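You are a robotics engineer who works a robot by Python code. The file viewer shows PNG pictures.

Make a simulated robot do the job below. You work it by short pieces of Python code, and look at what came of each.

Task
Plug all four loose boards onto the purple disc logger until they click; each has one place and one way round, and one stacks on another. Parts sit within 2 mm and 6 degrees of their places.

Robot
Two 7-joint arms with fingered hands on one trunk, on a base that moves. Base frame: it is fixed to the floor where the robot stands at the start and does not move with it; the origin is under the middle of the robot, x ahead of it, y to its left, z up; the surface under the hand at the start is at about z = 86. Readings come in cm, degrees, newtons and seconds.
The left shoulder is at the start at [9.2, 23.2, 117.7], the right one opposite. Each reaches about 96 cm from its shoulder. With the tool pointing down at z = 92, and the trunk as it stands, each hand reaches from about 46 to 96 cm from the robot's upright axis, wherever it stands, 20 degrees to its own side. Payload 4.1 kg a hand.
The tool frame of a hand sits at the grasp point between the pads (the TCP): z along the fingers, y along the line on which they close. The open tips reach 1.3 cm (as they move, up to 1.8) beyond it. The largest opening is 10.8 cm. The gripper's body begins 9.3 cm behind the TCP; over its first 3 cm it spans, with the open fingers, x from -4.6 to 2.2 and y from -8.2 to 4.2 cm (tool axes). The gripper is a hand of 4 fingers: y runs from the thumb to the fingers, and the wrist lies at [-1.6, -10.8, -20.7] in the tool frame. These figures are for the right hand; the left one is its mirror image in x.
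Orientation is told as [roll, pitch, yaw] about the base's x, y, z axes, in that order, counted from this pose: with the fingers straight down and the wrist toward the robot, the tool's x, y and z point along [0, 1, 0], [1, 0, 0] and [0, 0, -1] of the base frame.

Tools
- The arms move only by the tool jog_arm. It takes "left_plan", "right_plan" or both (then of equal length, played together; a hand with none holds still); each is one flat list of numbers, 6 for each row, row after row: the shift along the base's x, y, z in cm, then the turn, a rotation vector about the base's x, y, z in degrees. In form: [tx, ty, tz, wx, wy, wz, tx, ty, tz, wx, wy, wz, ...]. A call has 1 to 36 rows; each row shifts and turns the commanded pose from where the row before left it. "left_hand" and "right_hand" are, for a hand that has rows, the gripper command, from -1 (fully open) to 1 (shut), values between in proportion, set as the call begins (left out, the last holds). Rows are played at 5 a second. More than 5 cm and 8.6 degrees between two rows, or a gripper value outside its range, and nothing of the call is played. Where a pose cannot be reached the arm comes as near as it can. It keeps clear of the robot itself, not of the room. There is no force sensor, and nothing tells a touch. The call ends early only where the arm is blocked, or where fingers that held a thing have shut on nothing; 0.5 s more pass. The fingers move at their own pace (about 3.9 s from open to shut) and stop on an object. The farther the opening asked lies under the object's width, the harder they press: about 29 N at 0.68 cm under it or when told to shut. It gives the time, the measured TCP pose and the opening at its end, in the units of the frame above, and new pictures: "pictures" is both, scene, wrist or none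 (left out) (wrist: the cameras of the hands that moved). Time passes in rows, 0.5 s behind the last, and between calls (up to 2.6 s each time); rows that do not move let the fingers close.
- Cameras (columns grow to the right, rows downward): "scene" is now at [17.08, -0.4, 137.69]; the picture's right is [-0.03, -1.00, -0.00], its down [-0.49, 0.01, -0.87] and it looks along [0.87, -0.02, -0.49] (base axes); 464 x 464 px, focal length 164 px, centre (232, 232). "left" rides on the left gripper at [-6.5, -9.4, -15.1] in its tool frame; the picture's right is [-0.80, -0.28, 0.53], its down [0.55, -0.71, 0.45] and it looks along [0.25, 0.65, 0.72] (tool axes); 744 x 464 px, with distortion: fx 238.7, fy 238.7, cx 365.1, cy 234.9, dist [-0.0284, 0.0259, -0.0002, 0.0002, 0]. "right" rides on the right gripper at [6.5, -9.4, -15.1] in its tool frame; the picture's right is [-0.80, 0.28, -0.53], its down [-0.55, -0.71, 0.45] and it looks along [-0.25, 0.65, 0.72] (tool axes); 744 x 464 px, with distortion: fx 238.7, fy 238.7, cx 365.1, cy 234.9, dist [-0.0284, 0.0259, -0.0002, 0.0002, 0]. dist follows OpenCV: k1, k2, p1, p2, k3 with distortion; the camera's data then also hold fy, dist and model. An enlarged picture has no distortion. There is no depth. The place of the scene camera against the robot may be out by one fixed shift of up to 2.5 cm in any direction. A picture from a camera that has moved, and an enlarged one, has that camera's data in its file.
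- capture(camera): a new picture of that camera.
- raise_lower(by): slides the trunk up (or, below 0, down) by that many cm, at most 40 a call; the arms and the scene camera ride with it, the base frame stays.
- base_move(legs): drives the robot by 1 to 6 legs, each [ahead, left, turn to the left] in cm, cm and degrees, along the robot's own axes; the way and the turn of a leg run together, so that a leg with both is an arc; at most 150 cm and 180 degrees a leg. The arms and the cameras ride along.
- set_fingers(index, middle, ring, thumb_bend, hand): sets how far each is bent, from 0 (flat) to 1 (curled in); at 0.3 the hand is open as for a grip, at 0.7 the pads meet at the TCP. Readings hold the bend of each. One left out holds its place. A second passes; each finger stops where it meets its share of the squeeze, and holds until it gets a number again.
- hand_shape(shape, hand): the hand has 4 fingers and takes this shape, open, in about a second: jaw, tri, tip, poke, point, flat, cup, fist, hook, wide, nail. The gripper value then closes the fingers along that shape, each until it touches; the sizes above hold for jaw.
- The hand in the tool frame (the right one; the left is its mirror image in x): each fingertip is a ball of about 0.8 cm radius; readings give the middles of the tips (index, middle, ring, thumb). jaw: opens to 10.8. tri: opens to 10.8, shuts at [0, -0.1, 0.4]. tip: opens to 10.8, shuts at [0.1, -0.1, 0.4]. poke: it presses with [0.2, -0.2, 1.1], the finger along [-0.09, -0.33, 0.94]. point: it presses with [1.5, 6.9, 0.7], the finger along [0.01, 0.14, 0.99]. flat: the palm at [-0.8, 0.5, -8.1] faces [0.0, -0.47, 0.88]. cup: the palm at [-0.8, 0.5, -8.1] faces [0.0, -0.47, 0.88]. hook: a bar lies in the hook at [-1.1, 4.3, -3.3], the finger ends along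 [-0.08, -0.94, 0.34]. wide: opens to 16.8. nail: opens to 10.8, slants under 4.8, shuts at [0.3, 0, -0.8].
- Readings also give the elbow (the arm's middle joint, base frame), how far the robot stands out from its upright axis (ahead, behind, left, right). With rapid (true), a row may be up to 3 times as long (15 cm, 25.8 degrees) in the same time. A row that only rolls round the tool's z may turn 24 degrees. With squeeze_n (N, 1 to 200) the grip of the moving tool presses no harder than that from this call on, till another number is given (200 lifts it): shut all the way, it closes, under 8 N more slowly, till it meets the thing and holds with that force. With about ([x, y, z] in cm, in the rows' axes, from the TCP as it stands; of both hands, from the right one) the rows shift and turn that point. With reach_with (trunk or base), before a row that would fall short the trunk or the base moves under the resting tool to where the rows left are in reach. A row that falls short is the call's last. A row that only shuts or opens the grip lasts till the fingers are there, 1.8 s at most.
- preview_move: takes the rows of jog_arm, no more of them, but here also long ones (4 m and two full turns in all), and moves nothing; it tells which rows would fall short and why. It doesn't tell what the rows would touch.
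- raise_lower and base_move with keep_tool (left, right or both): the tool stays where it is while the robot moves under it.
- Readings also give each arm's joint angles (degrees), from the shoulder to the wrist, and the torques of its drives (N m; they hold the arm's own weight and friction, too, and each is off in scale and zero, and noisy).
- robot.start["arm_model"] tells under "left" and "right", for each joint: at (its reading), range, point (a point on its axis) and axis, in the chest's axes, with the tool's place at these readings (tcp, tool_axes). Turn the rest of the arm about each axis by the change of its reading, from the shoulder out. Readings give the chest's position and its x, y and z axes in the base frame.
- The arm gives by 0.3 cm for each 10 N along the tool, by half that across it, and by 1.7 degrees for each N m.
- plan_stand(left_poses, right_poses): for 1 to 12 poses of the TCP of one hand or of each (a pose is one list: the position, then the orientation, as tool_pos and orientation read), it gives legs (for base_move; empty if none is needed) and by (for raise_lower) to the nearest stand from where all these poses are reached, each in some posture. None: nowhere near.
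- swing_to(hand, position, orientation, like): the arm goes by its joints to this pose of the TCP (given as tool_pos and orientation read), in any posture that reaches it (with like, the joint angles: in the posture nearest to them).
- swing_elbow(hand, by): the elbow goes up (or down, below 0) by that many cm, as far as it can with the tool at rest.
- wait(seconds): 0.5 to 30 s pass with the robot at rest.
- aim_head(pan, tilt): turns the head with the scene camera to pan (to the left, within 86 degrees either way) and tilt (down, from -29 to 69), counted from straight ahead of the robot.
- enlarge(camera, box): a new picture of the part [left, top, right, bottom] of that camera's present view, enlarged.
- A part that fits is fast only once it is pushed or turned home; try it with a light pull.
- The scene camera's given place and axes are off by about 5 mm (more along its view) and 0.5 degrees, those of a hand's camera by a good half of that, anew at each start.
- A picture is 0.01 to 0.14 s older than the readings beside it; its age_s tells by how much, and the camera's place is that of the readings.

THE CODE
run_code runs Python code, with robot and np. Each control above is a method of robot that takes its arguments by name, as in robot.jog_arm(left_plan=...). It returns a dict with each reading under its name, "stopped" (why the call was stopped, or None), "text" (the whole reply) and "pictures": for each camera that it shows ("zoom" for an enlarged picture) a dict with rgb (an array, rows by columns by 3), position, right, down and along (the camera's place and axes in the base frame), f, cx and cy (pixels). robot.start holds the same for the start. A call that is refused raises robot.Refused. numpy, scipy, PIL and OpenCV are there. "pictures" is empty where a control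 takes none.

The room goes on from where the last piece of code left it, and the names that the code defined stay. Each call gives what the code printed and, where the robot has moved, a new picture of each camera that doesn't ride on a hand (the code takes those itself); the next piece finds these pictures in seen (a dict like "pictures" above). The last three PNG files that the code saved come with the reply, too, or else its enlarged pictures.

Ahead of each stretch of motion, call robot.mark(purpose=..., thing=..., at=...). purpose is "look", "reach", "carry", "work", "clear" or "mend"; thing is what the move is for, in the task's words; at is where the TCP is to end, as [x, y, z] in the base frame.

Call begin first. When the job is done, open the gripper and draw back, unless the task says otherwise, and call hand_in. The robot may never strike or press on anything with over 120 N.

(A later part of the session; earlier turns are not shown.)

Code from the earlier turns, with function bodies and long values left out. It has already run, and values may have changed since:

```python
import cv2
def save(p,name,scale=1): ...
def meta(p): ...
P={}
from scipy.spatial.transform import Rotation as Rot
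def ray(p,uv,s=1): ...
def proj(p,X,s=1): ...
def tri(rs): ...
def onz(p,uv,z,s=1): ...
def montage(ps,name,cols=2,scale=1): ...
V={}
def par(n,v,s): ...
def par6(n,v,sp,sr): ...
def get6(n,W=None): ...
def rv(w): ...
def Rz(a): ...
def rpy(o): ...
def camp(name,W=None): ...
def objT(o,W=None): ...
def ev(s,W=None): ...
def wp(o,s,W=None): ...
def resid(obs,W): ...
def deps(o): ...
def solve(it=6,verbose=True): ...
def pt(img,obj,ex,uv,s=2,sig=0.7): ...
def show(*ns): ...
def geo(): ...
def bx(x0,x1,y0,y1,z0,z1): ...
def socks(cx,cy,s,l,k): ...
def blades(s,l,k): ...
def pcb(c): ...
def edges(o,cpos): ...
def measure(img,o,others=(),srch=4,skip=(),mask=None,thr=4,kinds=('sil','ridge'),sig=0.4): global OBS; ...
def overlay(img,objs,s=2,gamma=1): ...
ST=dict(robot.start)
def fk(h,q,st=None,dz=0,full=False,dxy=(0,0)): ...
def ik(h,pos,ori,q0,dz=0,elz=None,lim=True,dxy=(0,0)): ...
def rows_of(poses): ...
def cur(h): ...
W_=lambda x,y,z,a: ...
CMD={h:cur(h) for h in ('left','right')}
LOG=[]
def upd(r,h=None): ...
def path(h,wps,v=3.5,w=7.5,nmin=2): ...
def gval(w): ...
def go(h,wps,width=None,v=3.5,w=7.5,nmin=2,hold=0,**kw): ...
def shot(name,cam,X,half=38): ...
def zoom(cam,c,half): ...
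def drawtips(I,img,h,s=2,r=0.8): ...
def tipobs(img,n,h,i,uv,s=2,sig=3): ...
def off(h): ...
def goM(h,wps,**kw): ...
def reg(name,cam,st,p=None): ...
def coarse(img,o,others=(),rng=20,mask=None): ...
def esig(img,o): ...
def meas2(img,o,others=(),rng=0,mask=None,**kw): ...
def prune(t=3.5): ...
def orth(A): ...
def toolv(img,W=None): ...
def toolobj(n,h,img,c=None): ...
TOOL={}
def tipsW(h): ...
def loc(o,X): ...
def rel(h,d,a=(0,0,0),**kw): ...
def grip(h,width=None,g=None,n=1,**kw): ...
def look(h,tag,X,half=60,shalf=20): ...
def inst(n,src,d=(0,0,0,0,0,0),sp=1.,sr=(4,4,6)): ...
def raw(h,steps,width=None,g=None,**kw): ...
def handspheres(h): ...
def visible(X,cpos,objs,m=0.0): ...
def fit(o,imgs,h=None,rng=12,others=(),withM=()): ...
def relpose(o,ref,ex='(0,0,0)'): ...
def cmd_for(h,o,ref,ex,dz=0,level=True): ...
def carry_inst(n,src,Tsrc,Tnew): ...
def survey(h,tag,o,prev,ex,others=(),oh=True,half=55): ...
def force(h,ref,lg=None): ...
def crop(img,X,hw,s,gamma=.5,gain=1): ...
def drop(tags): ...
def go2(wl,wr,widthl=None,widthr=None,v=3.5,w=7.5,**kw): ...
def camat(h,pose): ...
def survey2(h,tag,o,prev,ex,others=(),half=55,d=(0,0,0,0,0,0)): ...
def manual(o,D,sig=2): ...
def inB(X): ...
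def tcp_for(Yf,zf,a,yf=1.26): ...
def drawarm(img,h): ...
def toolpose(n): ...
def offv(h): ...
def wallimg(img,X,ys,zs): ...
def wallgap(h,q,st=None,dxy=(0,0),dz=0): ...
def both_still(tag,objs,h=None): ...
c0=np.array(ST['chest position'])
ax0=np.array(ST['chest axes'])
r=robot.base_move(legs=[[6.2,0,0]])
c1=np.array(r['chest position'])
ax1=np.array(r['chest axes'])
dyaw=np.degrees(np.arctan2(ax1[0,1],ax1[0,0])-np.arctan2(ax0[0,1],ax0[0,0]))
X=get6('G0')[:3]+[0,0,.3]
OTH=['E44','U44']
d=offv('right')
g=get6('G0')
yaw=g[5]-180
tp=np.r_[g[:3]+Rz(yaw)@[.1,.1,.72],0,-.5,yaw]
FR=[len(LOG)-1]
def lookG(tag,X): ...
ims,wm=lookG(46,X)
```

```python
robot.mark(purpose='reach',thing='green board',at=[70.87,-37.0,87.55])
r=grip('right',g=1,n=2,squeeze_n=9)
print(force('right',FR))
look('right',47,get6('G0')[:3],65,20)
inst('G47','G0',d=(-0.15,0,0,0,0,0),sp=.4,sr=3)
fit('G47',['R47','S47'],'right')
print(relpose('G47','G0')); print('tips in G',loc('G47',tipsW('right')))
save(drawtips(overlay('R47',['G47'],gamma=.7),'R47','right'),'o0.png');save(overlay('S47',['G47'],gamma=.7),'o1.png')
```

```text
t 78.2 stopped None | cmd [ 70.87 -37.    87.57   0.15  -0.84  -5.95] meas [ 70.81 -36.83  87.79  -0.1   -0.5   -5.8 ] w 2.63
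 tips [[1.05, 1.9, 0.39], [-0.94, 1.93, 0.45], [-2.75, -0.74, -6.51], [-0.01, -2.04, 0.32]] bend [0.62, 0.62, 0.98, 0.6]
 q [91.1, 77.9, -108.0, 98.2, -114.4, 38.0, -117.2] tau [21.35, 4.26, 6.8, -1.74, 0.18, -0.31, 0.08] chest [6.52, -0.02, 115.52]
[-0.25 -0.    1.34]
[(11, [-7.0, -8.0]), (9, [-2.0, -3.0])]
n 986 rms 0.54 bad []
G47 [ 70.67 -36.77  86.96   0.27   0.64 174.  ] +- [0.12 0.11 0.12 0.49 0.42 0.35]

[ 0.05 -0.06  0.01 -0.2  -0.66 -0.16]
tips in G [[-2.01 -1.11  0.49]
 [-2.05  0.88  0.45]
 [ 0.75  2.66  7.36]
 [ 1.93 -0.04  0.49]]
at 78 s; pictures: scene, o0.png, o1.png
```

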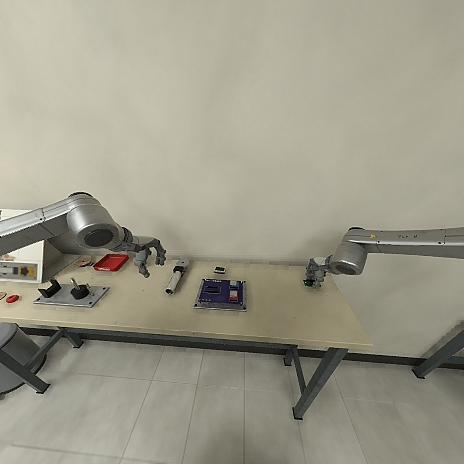

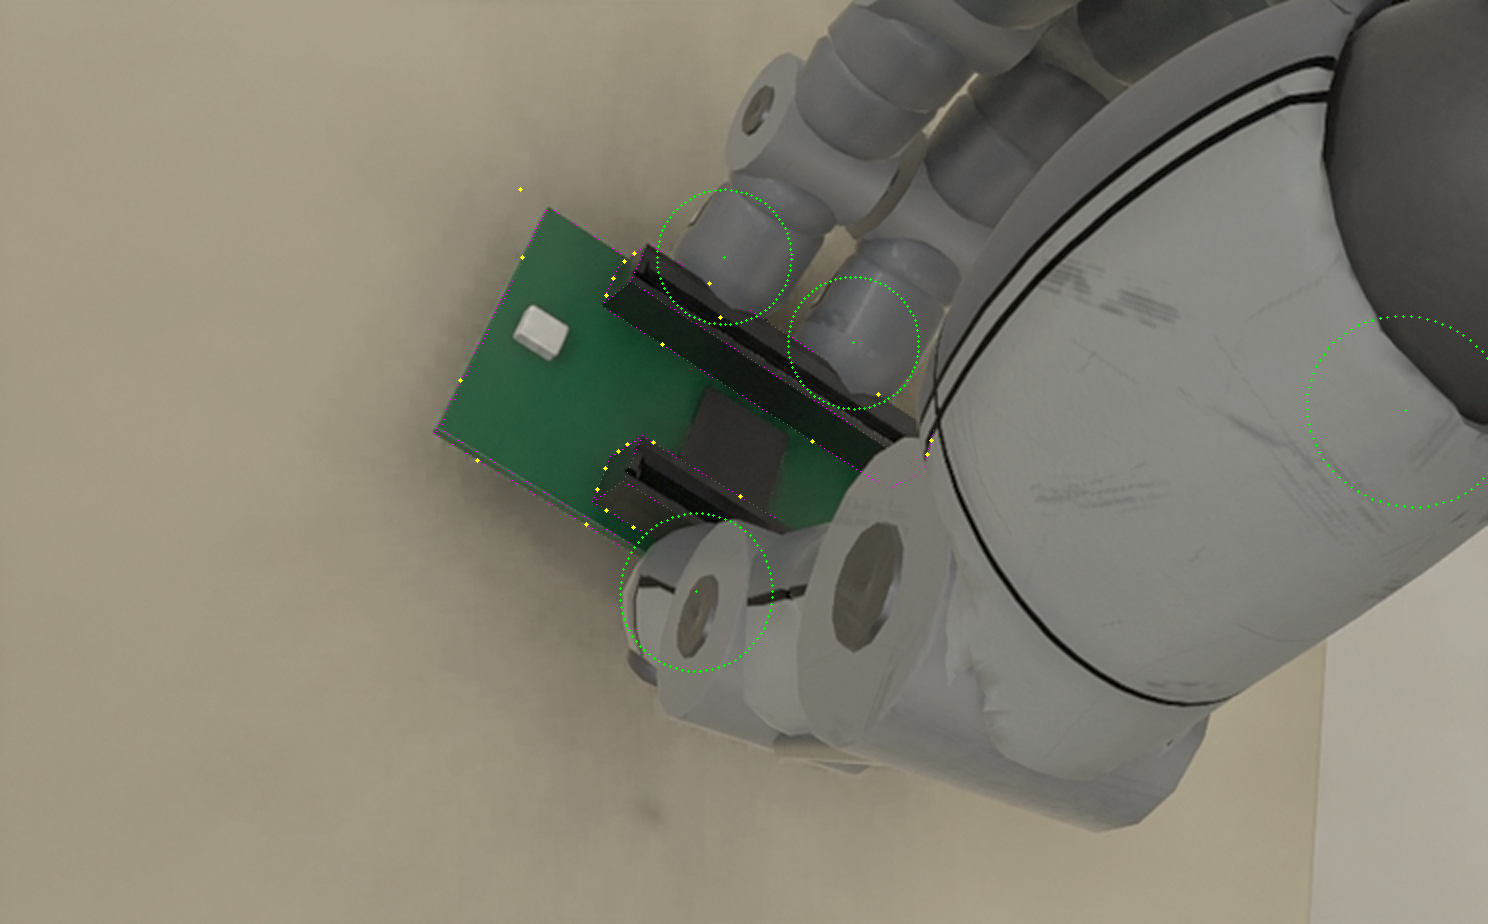

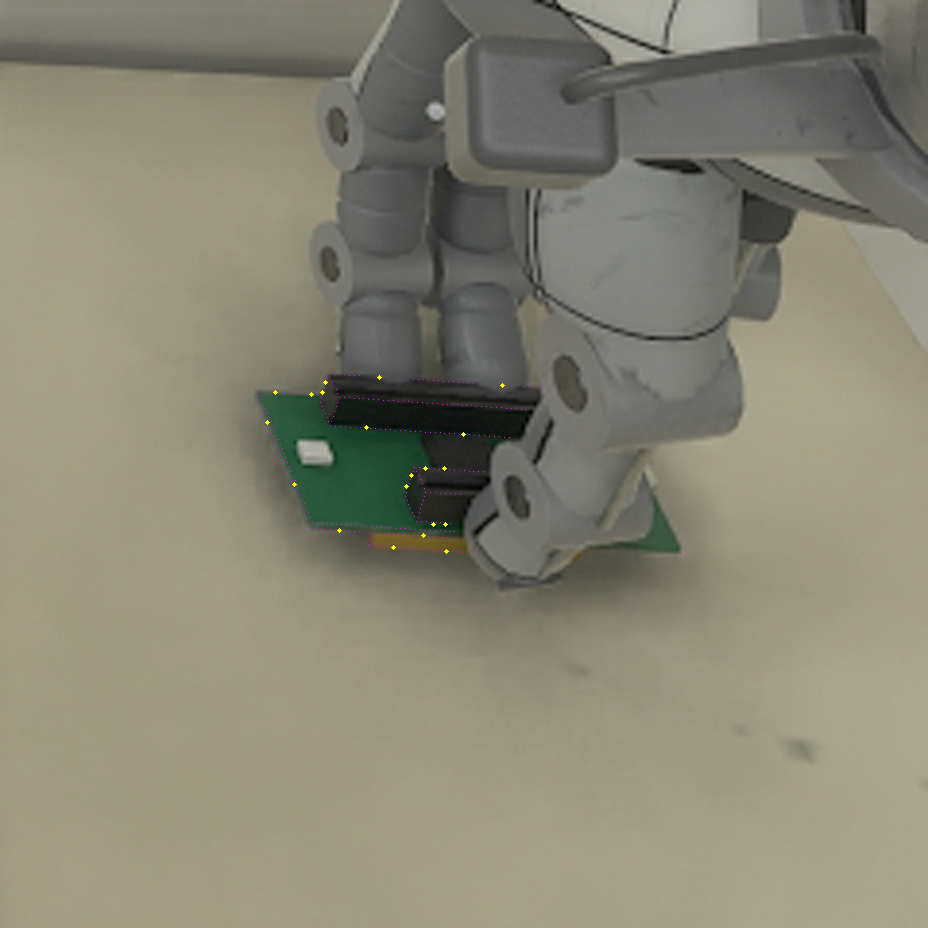

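```python
robot.mark(purpose='carry',thing='green board',at=[66.9,4.4,90.0])
raw('right',[(0,0,.3),(0,0,.6),(0,0,.8),(0,0,.6)])
look('right',48,get6('G47')[:3]+[0,0,2.3],65,20)
carry_inst('G48','G47','T47','T48')
fit('G48',['R48','S48'],'right')
print('in hand',relpose('G47','T47'),relpose('G48','T48')); print('tips in G',loc('G48',tipsW('right')))
save(drawtips(overlay('R48',['G48'],gamma=.7),'R48','right'),'o0.png');save(overlay('S48',['G48'],gamma=.7),'o1.png')
tg=cmd_for('right','G48','M','(Ax,Ay,sh+th)',2.0);print(tg)
if tg[5]>0: tg[5]-=360
```

```text
t 79.5 stopped None | cmd [ 70.87 -37.    89.87   0.15  -0.84  -5.95] meas [ 70.64 -36.95  90.18   0.    -0.5   -5.8 ] w 2.49
 tips [[1.05, 1.9, 0.39], [-1.01, 1.9, 0.41], [-2.72, -0.55, -7.1], [-0.01, -2.04, 0.32]] bend [0.62, 0.62, 1.0, 0.61]
 q [93.1, 79.7, -107.5, 99.0, -111.3, 39.5, -120.3] tau [20.82, 3.81, 7.18, -2.72, 0.31, -0.51, 0.03] chest [6.52, -0.02, 115.52]
[(12, [-8.0, -3.0]), (9, [-2.0, -1.0])]
n 1008 rms 0.53 bad []
G48 [ 70.54 -36.89  89.3    1.86   1.54 173.34] +- [0.12 0.1  0.12 0.52 0.39 0.42]

in hand [ -0.13  -0.06  -0.84  -0.3   -1.17 179.76] [ -0.13  -0.04  -0.84  -1.78  -2.23 179.19]
tips in G [[-2.   -1.14  0.49]
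 [-2.03  0.92  0.54]
 [ 0.69  2.43  8.  ]
 [ 1.93 -0.02  0.45]]
[  67.      4.18   91.59   -1.55   -2.55 -184.61]
at 80 s; pictures: scene, o0.png, o1.png
```

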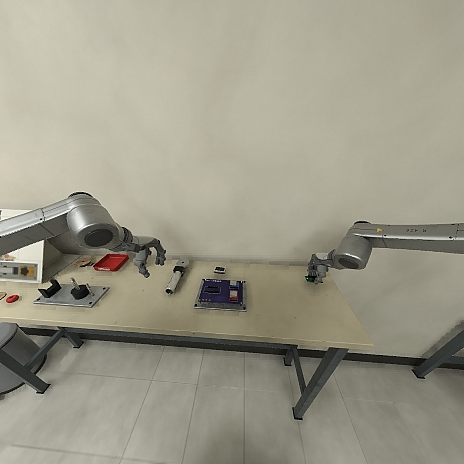

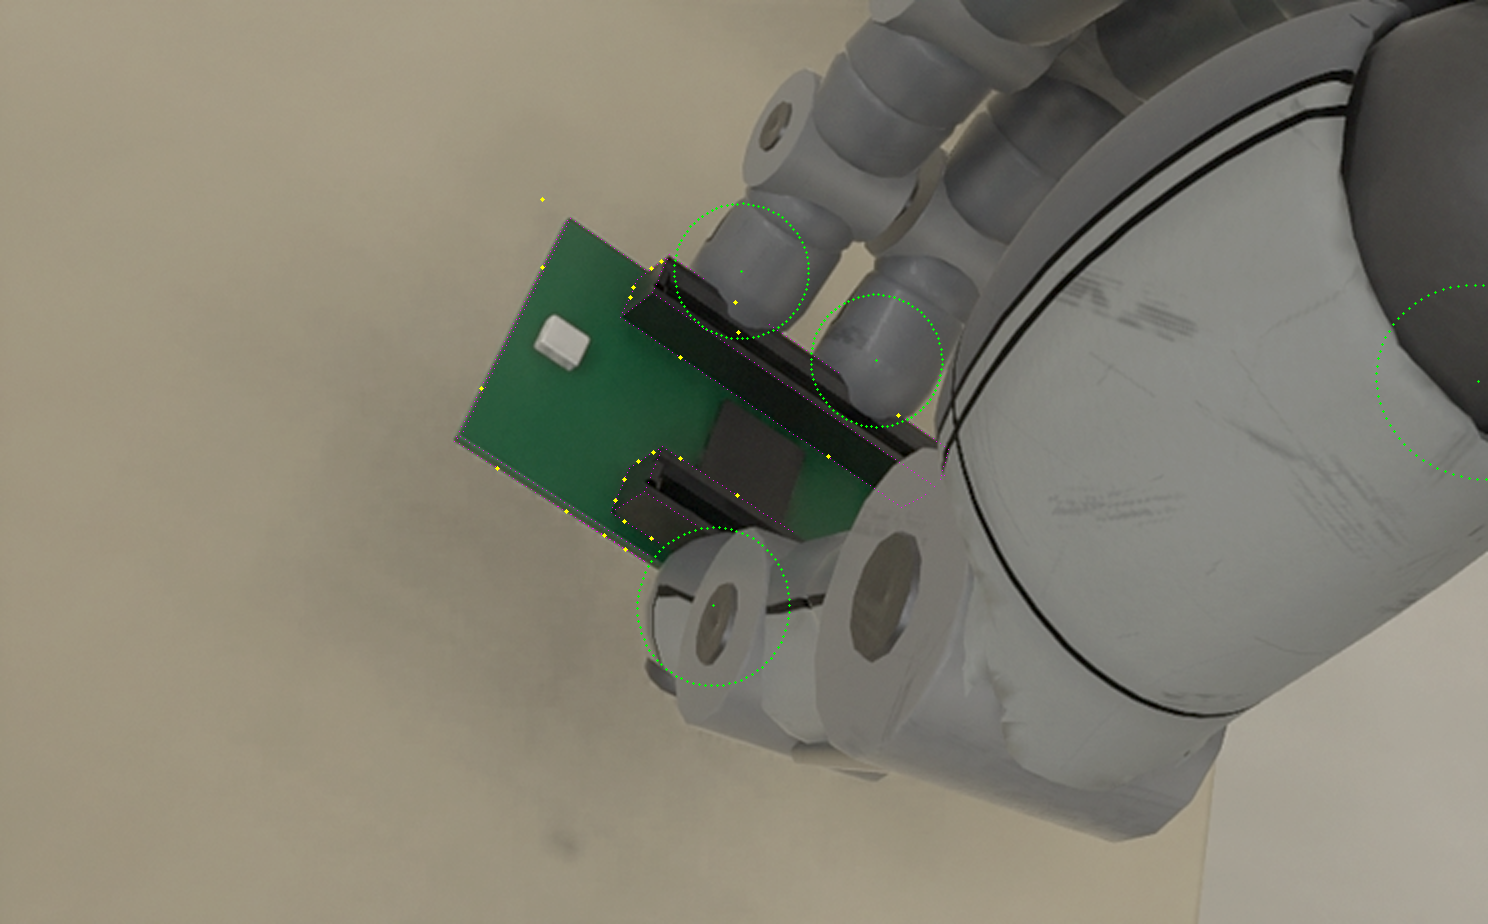

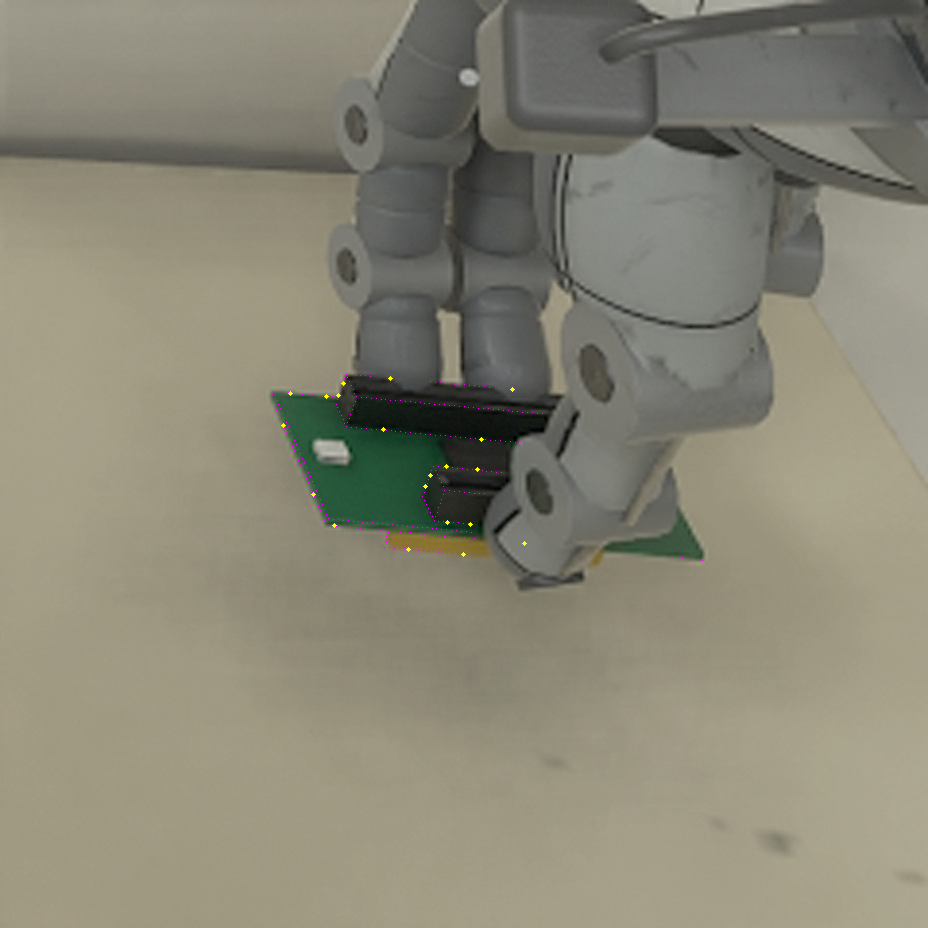

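```python
WP=[W_(70.0,-35.5,93,-14),W_(64.5,-18,95,-90),W_(61.8,-3,94.6,-160),W_(62.5,3.8,93.8,-184.6)]
Q=path('right',WP,v=3.0,w=7.0);print(len(Q))
pr=robot.preview_move(right_plan=rows_of(list(Q)));print(pr['text'])
for elz in (None,):
    q=np.array(ST['right_joint angles'])
    for p in Q[1:]:
        q,e,el=ik('right',p[:3],p[3:],q,elz=elz)
        print(p,q.round(0),round(e,2),el.round(0),round(wallgap('right',q),1))
    q,e,el=ik('right',tg[:3],tg[3:],q);print(q,e,el,wallgap('right',q))
```

```text
29
every row is in reach
right fingertips at the last pose, as now bent (base frame): [[60.3, 3.1, 93.7], [60.5, 5.1, 93.7], [63.0, 6.5, 101.2], [64.4, 3.8, 93.8]]
[ 70.63 -36.61  90.9    0.1   -0.55  -8.12] [  94.   79. -107.   99. -112.   42. -117.] 0.0 [ 36. -54. 128.] 14.5
[ 70.12 -35.74  92.82   0.01  -0.03 -12.78] [  96.   79. -106.  101. -112.   48. -112.] 0.0 [ 36. -54. 129.] 14.9
[ 69.49 -34.35  93.35   0.     0.   -19.61] [  97.   77. -106.  103. -114.   55. -101.] 0.0 [ 37. -53. 129.] 15.4
[ 68.89 -32.88  93.71   0.     0.   -26.44] [  99.   74. -105.  105. -115.   61.  -92.] 0.0 [ 39. -51. 130.] 15.8
[ 68.32 -31.35  94.02   0.     0.   -33.27] [ 100.   71. -105.  106. -115.   68.  -84.] 0.0 [ 40. -50. 130.] 16.0
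[ 67.76 -29.77  94.28   0.     0.   -40.1 ] [ 100.   68. -104.  106. -113.   74.  -76.] 0.0 [ 42. -48. 130.] 16.1
[ 67.23 -28.16  94.49   0.     0.   -46.93] [ 101.   64. -104.  105. -111.   79.  -68.] 0.0 [ 43. -47. 130.] 16.0
[ 66.73 -26.53  94.65   0.     0.   -53.76] [ 101.   61. -103.  104. -108.   84.  -61.] 0.0 [ 45. -45. 130.] 15.7
[ 66.25 -24.88  94.78   0.     0.   -60.59] [ 101.   57. -102.  102. -105.   89.  -55.] 0.0 [ 46. -43. 130.] 15.2
[ 65.8  -23.24  94.88   0.     0.   -67.42] [ 101.   54. -102.  100. -102.   93.  -48.] 0.0 [ 47. -41. 130.] 14.5
[ 65.37 -21.62  94.94   0.     0.   -74.25] [ 101.   51. -101.   97.  -98.   96.  -42.] 0.0 [ 48. -39. 129.] 13.7
[ 64.97 -20.02  94.98   0.     0.   -81.09] [ 101.   48. -100.   94.  -95.   99.  -36.] 0.0 [ 49. -37. 129.] 13.0
[ 64.61 -18.46  95.     0.     0.   -87.92] [ 101.   45. -100.   91.  -91.  102.  -31.] 0.0 [ 50. -36. 128.] 12.2
[ 64.26 -16.96  95.     0.     0.   -94.75] [100.  42. -99.  88. -88. 104. -25.] 0.0 [ 51. -34. 127.] 11.6
[  63.9   -15.51   94.99    0.      0.   -101.58] [100.  40. -99.  85. -84. 106. -19.] 0.0 [ 51. -33. 127.] 11.0
[  63.54  -14.09   94.97    0.      0.   -108.41] [ 99.  38. -98.  81. -80. 108. -13.] 0.0 [ 52. -32. 126.] 10.5
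[  63.18  -12.7    94.95    0.      0.   -115.24] [ 98.  36. -98.  78. -77. 109.  -8.] 0.0 [ 52. -31. 125.] 9.7
[  62.85  -11.31   94.91    0.      0.   -122.07] [ 98.  34. -97.  76. -73. 110.  -2.] 0.0 [ 53. -30. 125.] 9.0
[  62.54   -9.91   94.87    0.      0.   -128.9 ] [ 97.  33. -97.  73. -70. 110.   4.] 0.0 [ 53. -29. 124.] 8.3
[  62.27   -8.49   94.82    0.      0.   -135.73] [ 96.  31. -96.  70. -66. 110.  10.] 0.0 [ 53. -28. 123.] 7.6
[  62.06   -7.03   94.77    0.      0.   -142.56] [ 96.  30. -96.  68. -63. 110.  16.] 0.0 [ 53. -27. 123.] 7.0
[  61.9    -5.51   94.71    0.      0.   -149.39] [ 95.  28. -95.  66. -60. 109.  22.] 0.0 [ 53. -26. 122.] 6.5
[  61.81   -3.92   94.64    0.      0.   -156.23] [ 94.  27. -94.  63. -57. 108.  28.] 0.0 [ 53. -26. 121.] 6.0
[  61.81   -2.23   94.55    0.      0.   -163.06] [ 94.  26. -94.  61. -54. 106.  34.] 0.0 [ 54. -25. 121.] 5.6
[  61.94   -0.41   94.37    0.      0.   -169.89] [ 93.  24. -93.  59. -51. 104.  40.] 0.0 [ 54. -24. 120.] 5.3
[  62.16    1.51   94.12    0.      0.   -176.72] [ 93.  22. -93.  56. -49. 102.  46.] 0.0 [ 54. -23. 119.] 5.0
[  62.38    3.03   93.91    0.      0.   -181.97] [ 92.  21. -93.  55. -47. 100.  50.] 0.0 [ 54. -22. 119.] 4.8
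[  62.5    3.8   93.8    0.     0.  -184.6] [ 92.  21. -92.  54. -47.  99.  52.] 0.0 [ 54. -22. 119.] 4.7
[ 90.02  11.43 -95.3   30.44 -45.38 107.58  39.49] 0.005419963410645323 [ 53.05 -16.67 115.29] 0.43110610559893914
at 80 s; pictures: scene
```

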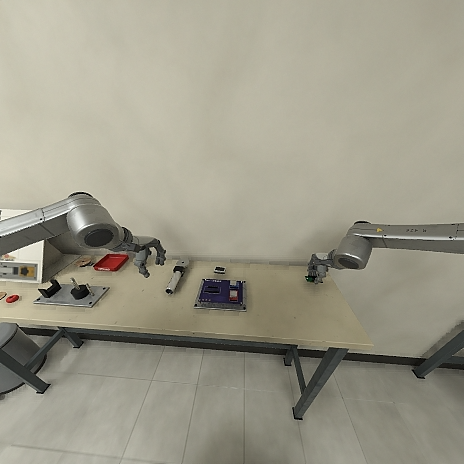

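```python
r=go('right',WP,v=3.0,w=7.0);FR=[len(LOG)-1]
print(ST['right_elbow'],wallgap('right',ST['right_joint angles']))
Xg=cur('right')[:3]-[0,0,.84]
ims,wm=lookG(49,Xg)
carry_inst('G49','G48','T48','T49')
fit('G49',ims,'right',withM=wm,others=OTH)
print('in hand',relpose('G49','T49'));print('tips in G',loc('G49',tipsW('right')))
for i,im in enumerate(ims): save(overlay(im,['G49','M',*OTH],gamma=.7),f'o{i}.png')
```

```text
t 86.4 stopped None | cmd [  62.5    3.8   93.8    0.     0.  -184.6] meas [ 62.52   4.02  94.12  -0.3   -0.1  175.6 ] w 2.49
 tips [[1.05, 1.9, 0.39], [-0.99, 1.9, 0.31], [-2.72, -0.55, -7.1], [-0.01, -2.04, 0.32]] bend [0.62, 0.63, 1.0, 0.6]
 q [97.4, 21.8, -102.7, 57.4, -37.0, 94.0, 49.1] tau [28.29, 7.24, 5.98, -3.19, 1.3, 0.64, 0.07] chest [6.68, 0.25, 115.42]
[53.52, -21.98, 122.13] 5.370285770219176
[(17, [1.0, 4.0]), (8, [1.0, 1.0]), (12, [-1.0, 3.0]), (11, [-4.0, -7.0]), (6, [5.0, 6.0]), (1, [10.0, 0.0])]
n 1066 rms 0.53 bad []
G49 [62.49  3.96 93.19 -2.29 -1.78 -4.99] +- [0.04 0.03 0.06 0.32 0.32 0.19]

in hand [ -0.06   0.03  -0.9   -2.47  -2.04 179.48]
tips in G [[-1.93 -1.07  0.54]
 [-1.95  0.97  0.7 ]
 [ 0.75  2.4   8.09]
 [ 2.    0.03  0.51]]
at 86 s; pictures: scene, o0.png, o1.png, o2.png
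```

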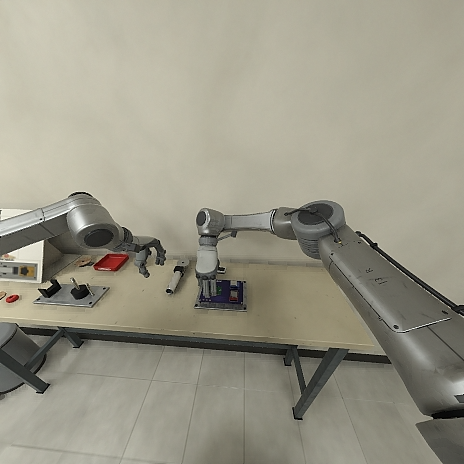

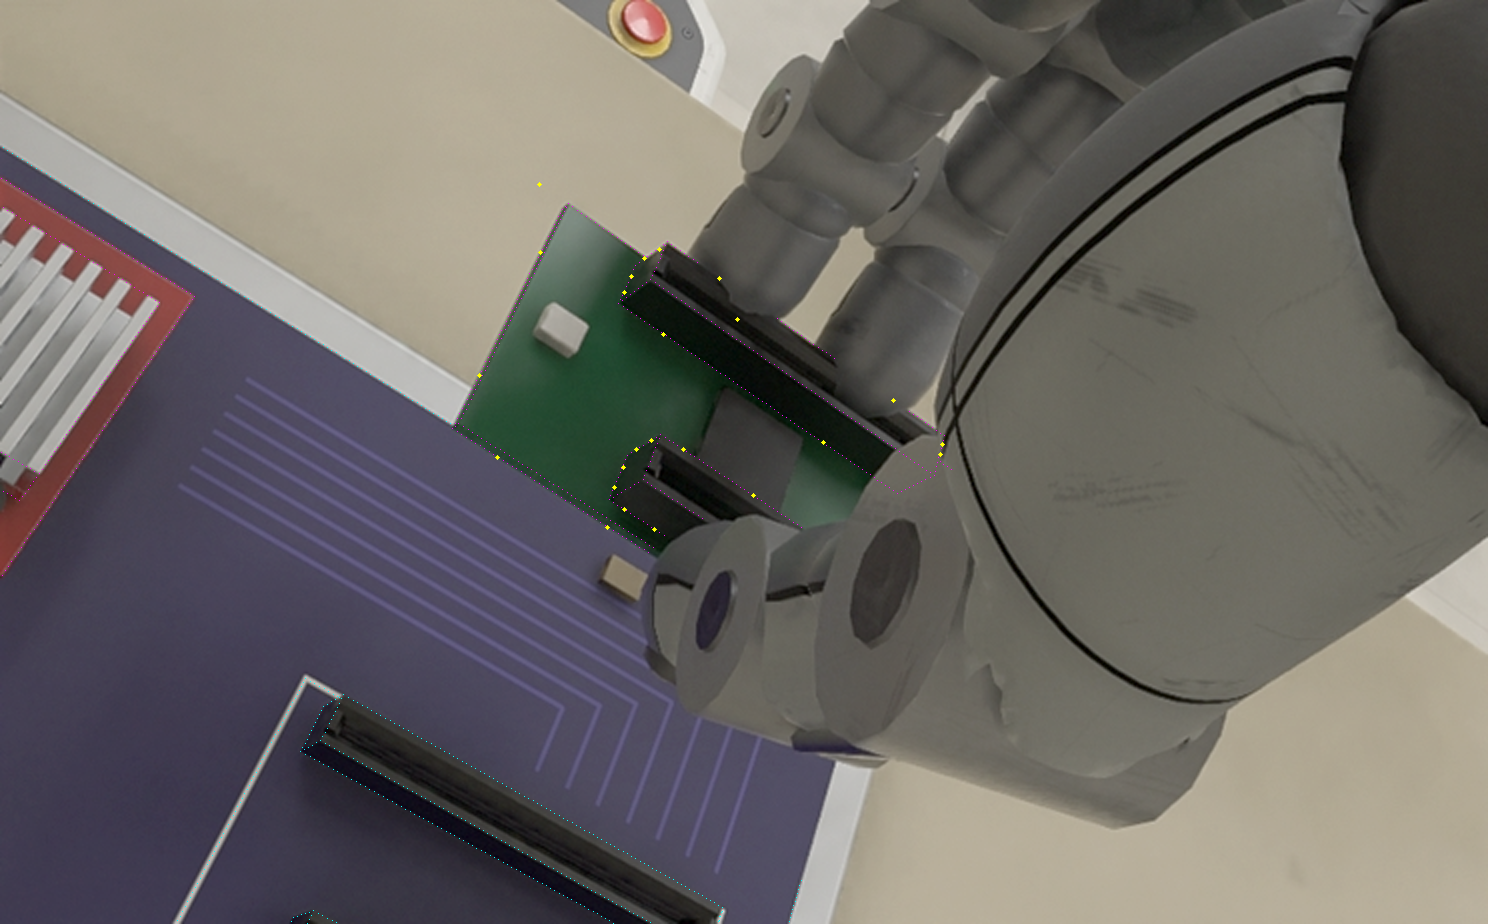

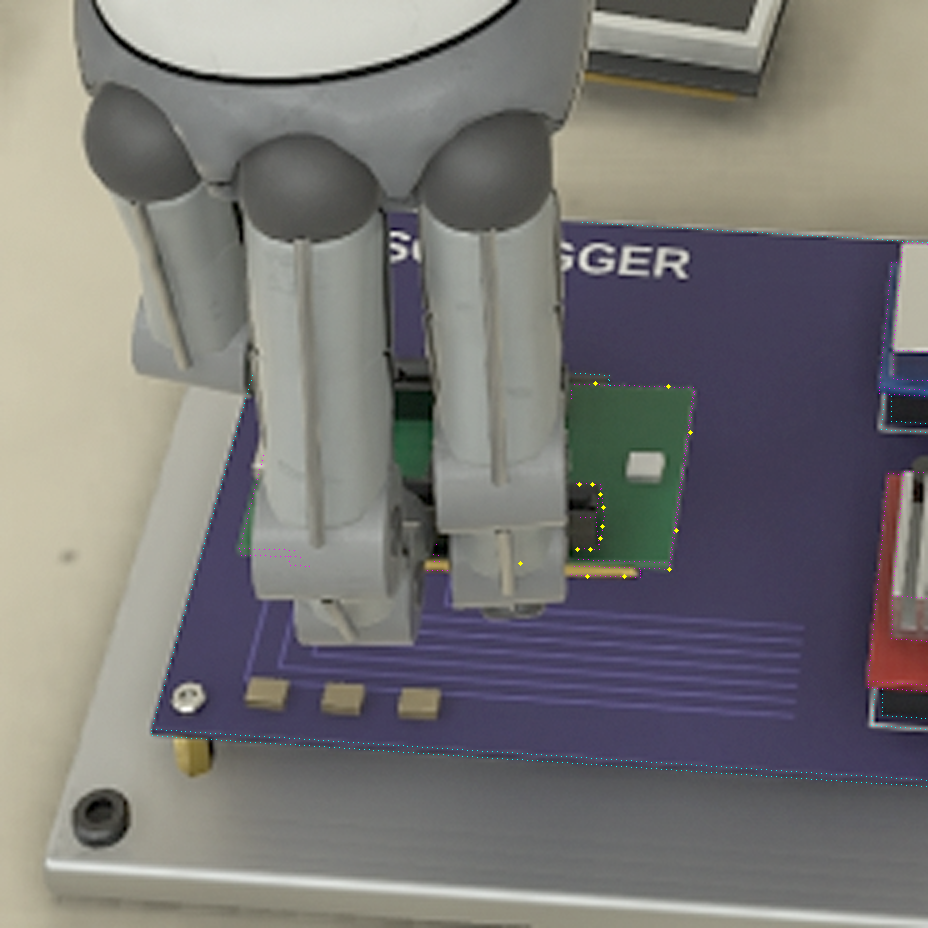

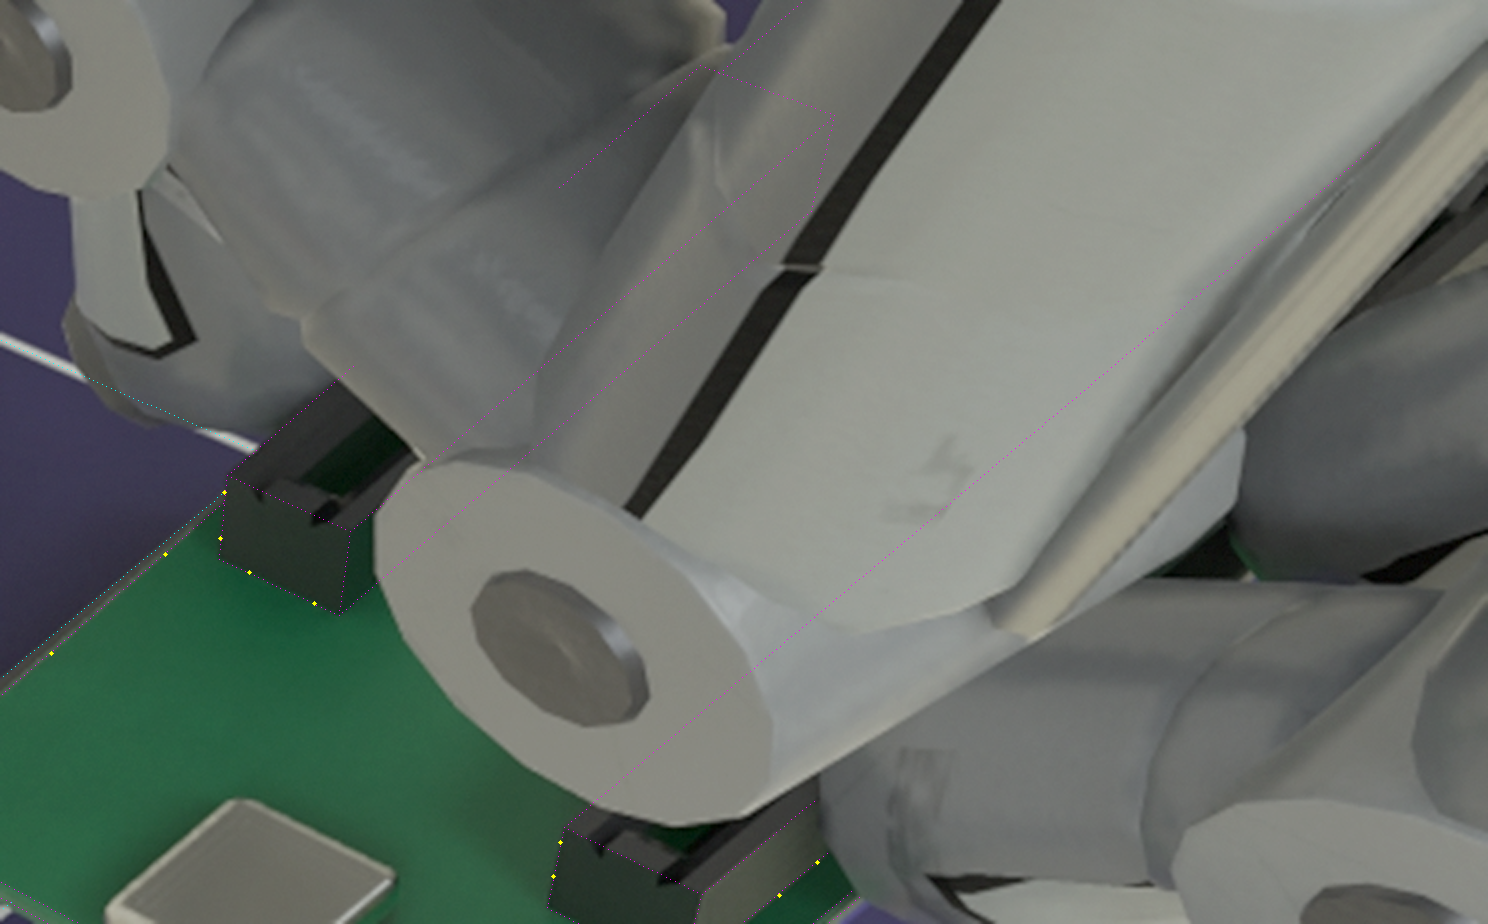

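```python
tg=cmd_for('right','G49','M','(Ax,Ay,sh+th)',1.9);print(tg)
q0=np.array(ST['right_joint angles'])
for pit in (tg[4],0,1):
  for elz in (None,116,119,122,125):
    o=[tg[3],pit,tg[5]]
    q,e,el=ik('right',tg[:3]+offv('right')[:3]-[0,0,1.5],o,q0,elz=elz);print(pit,elz,q.round(0),round(e,2),el.round(1),round(wallgap('right',q),2))
I=np.asarray(P['_fleft']['rgb']);save(cv2.resize(I,None,fx=2,fy=2,interpolation=cv2.INTER_CUBIC),'o0.png')
p,Rt,pts,axs=fk('right',q0,full=True);print(pts[4:],axs[4:])
shot('Sw','scene',pts[5],50);c=camp('Sw');J=cv2.resize(np.asarray(P['Sw']['rgb']),None,fx=2,fy=2)
for k in (-10,0,4):
    u=proj(c,pts[5]+k*axs[5],2);cv2.circle(J,(int(u[0]),int(u[1])),4,(255,0,0),-1)
save(J,'o1.png')
```

```text
[  67.      4.22   91.5    -2.14   -1.95 -184.93]
-1.954712191957021 None [  92.   13. -106.   35.  -36.  102.   38.] 0.0 [ 53.4 -17.1 116.4] 0.93
-1.954712191957021 116 [  91.   13. -103.   34.  -38.  103.   39.] 0.0 [ 53.4 -17.1 116. ] 0.87
-1.954712191957021 119 [  97.   12. -121.   38.  -20.   98.   33.] 0.0 [ 53.2 -16.3 119. ] 1.32
-1.954712191957021 122 [ 103.   10. -140.   42.   -2.   95.   26.] 0.0 [ 52.6 -14.2 122. ] 2.02
-1.954712191957021 125 [ 110.    6. -147.   48.   14.   93.   18.] 6.25 [ 51.2 -11.  125.1] 4.82
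0 None [  93.   14. -105.   38.  -37.   99.   39.] 0.0 [ 53.5 -17.8 117.2] 1.41
0 116 [ 91.  14. -98.  37. -43. 101.  41.] 0.0 [ 53.5 -18.  116. ] 1.27
0 119 [  96.   14. -115.   40.  -27.   96.   36.] 0.01 [ 53.4 -17.3 119. ] 1.67
0 122 [ 102.   12. -133.   44.  -10.   92.   30.] 0.0 [ 52.9 -15.6 122. ] 2.28
0 125 [ 109.    8. -147.   48.    9.   90.   21.] 2.96 [ 51.6 -12.2 125. ] 4.04
1 None [  93.   15. -105.   40.  -37.   98.   40.] 0.0 [ 53.6 -18.2 117.6] 1.66
1 116 [ 90.  15. -96.  39. -46. 101.  42.] 0.0 [ 53.6 -18.4 116. ] 1.49
1 119 [  96.   15. -113.   41.  -30.   96.   37.] 0.0 [ 53.5 -17.7 119. ] 1.87
1 122 [ 102.   13. -129.   45.  -14.   91.   31.] 0.0 [ 53.  -16.1 122. ] 2.43
1 125 [ 108.    9. -147.   49.    5.   89.   23.] 0.78 [ 51.9 -13.  125. ] 3.56
[[ 62.62 -15.71 119.56]
 [ 72.97   4.75 115.06]
 [ 69.69   5.03 110.66]] [[ 0.62  0.71 -0.33]
 [-0.55  0.7   0.46]
 [-0.6   0.05 -0.8 ]]
at 86 s; pictures: o0.png, o1.png
```

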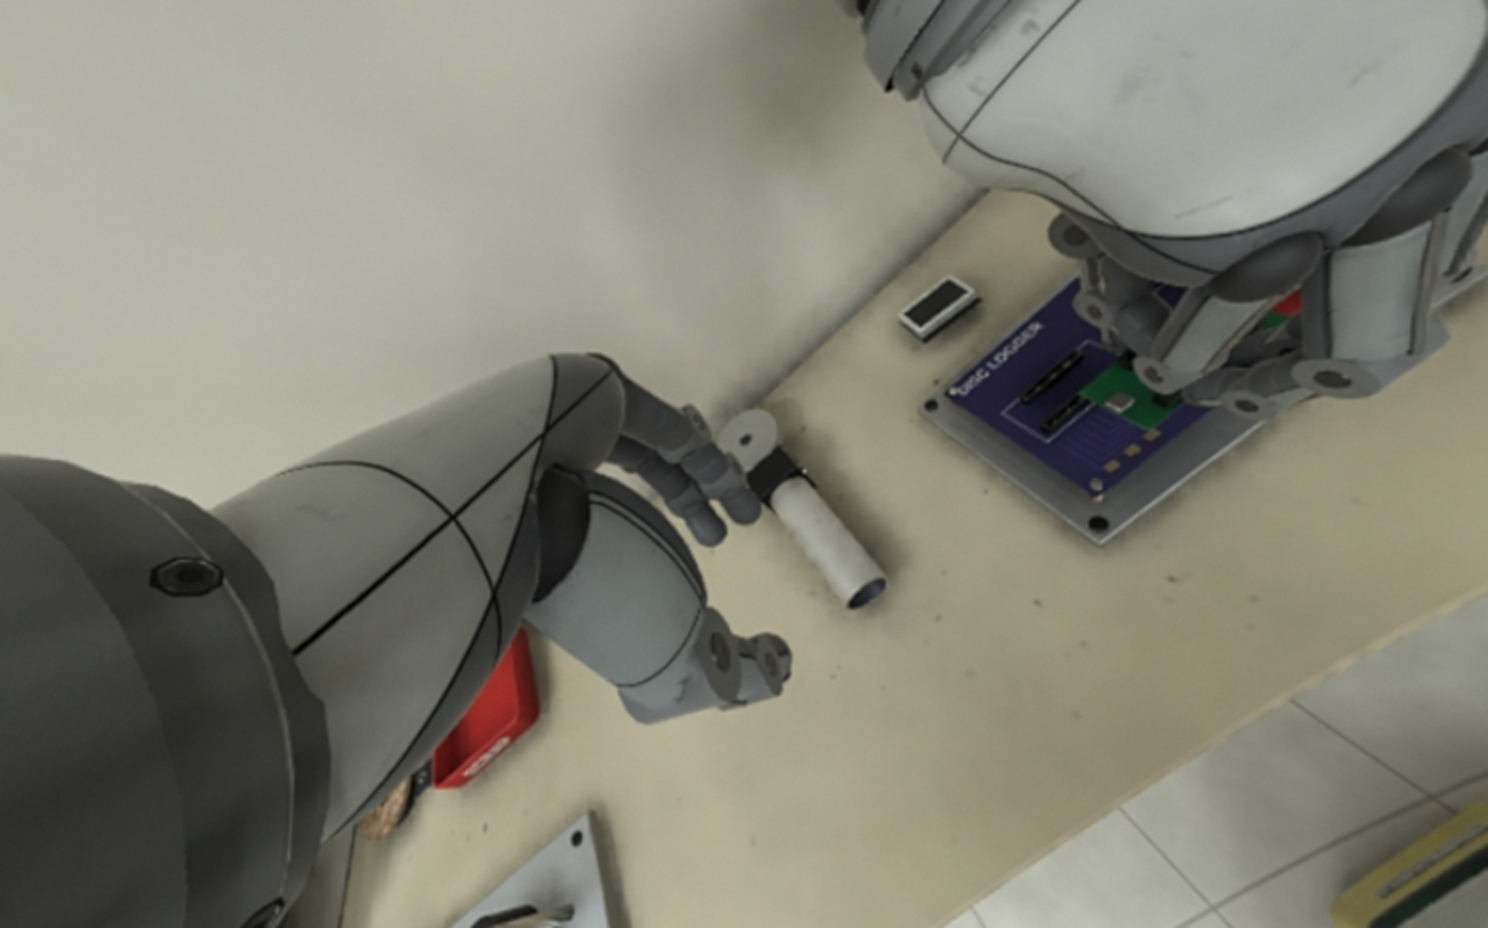

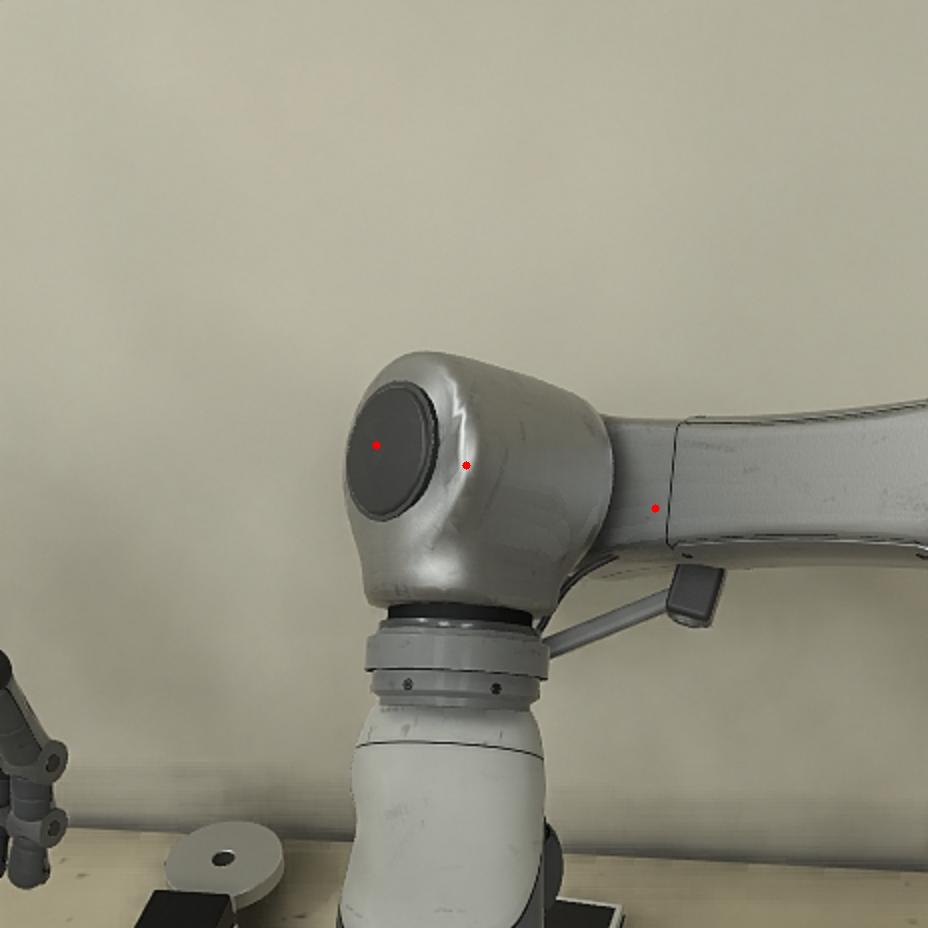

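```python
def cmd_tip(h,o,ref,ex,dz=0,tilt=(0,0),dxy=(0,0)):
    R1,t1=objT(o);R0,_=objT(ref);R2=R0@rpy([*tilt,0]);k=np.array([0,0,-(V['th']+V['bh'])])
    t2=wp(ref,ex)+R0@(k+[dxy[0],dxy[1],dz])-R2@k;Rt,tt=objT(TOOL[h]);dR=R2@R1.T
    tn=t2+dR@(tt-t1);a=Rot.from_matrix(dR@rpy(CMD[h][3:])).as_euler('xyz',degrees=True)
    a[2]=CMD[h][5]+(a[2]-CMD[h][5]+180)%360-180
    return np.r_[CMD[h][:3]+tn-tt,a]
def tiperr(o,ref,ex):
    R1,t1=objT(o);R0,_=objT(ref);k=np.array([0,0,-(V['th']+V['bh'])])
    return np.r_[R0.T@(t1+R1@k-wp(ref,ex))-k,relpose(o,ref,ex)[3:]]
def surveyG(tag,prev,held=True,d=(0,0,0,0,0,0)):
    X=wp('M','(Ax,Ay,sh+th+0.5)')
    look('right',tag,X,70,17);shot(f'L{tag}','left',X,42);shot(f'L{tag}M','left',get6('M')[:3],90);shot(f'S{tag}M','scene',get6('M')[:3],34);shot(f'R{tag}M','right',get6('M')[:3],110)
    ims=[f'{c}{tag}' for c in 'RSL'];wm=[i+'M' for i in ims]
    if held: carry_inst(f'G{tag}',f'G{prev}',f'T{prev}',f'T{tag}')
    else: inst(f'G{tag}',f'G{prev}',d,sp=.4,sr=3)
    fit(f'G{tag}',ims,'right',withM=wm+ims,others=OTH)
    print('in hand',relpose(f'G{tag}',f'T{tag}'));print('tips in G',loc(f'G{tag}',tipsW('right'))[[0,1,3]])
    print('rel',relpose(f'G{tag}','M',EXA),'tip',tiperr(f'G{tag}','M',EXA))
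    for i,im in enumerate(ims): save(overlay(im,[f'G{tag}','M',*OTH],gamma=.7),f'o{i}.png')
EXA='(Ax,Ay,sh+th)'
tg=cmd_tip('right','G49','M',EXA,1.8,tilt=(0,-1.8));print(tg)
mid=(CMD['right']+tg)/2+[.6,0,.3,0,0,0]
r=go('right',[mid,tg],v=.9,w=2);FR=[len(LOG)-1]
print(ST['right_elbow'],wallgap('right',ST['right_joint angles']),force('right',[len(LOG)-2]))
surveyG(50,49)
```

```text
[  66.95    4.23   91.4    -2.12   -0.15 -184.93]
t 88.5 stopped None | cmd [  66.95    4.23   91.4    -2.12   -0.15 -184.93] meas [ 66.7    4.26  91.61  -2.    -0.2  175.  ] w 2.49
 tips [[1.05, 1.9, 0.39], [-0.99, 1.9, 0.31], [-2.72, -0.55, -7.1], [-0.01, -2.04, 0.32]] bend [0.62, 0.63, 1.0, 0.6]
 q [94.2, 15.9, -104.3, 41.5, -36.7, 99.0, 40.9] tau [29.8, 7.84, 4.58, -3.35, 1.2, 0.69, 0.03] chest [6.69, 0.27, 115.42]
[53.21, -18.93, 118.25] 1.7619050455123286 [-0.51  1.12 -0.28]
[(11, [0.0, 0.0]), (11, [0.0, 1.0]), (10, [-2.0, 1.0]), (15, [0.0, -1.0]), (6, [-2.0, 1.0]), (10, [-4.0, 4.0]), (12, [2.0, 1.0]), (7, [-1.0, -2.0]), (4, [0.0, 4.0])]
n 1152 rms 0.54 bad []
G50 [66.76  4.33 90.71 -0.92 -1.72 -5.09] +- [0.03 0.03 0.06 0.25 0.34 0.17]

in hand [ -0.04   0.01  -0.95  -2.88  -1.98 179.86]
tips in G [[-1.92 -1.08  0.57]
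 [-1.92  0.96  0.75]
 [ 2.02 -0.01  0.56]]
rel [-0.18 -0.11  1.74 -0.76 -1.79  0.29] tip [-0.15 -0.12  1.74 -0.76 -1.79  0.29]
at 88 s; pictures: scene, o0.png, o1.png, o2.png
```

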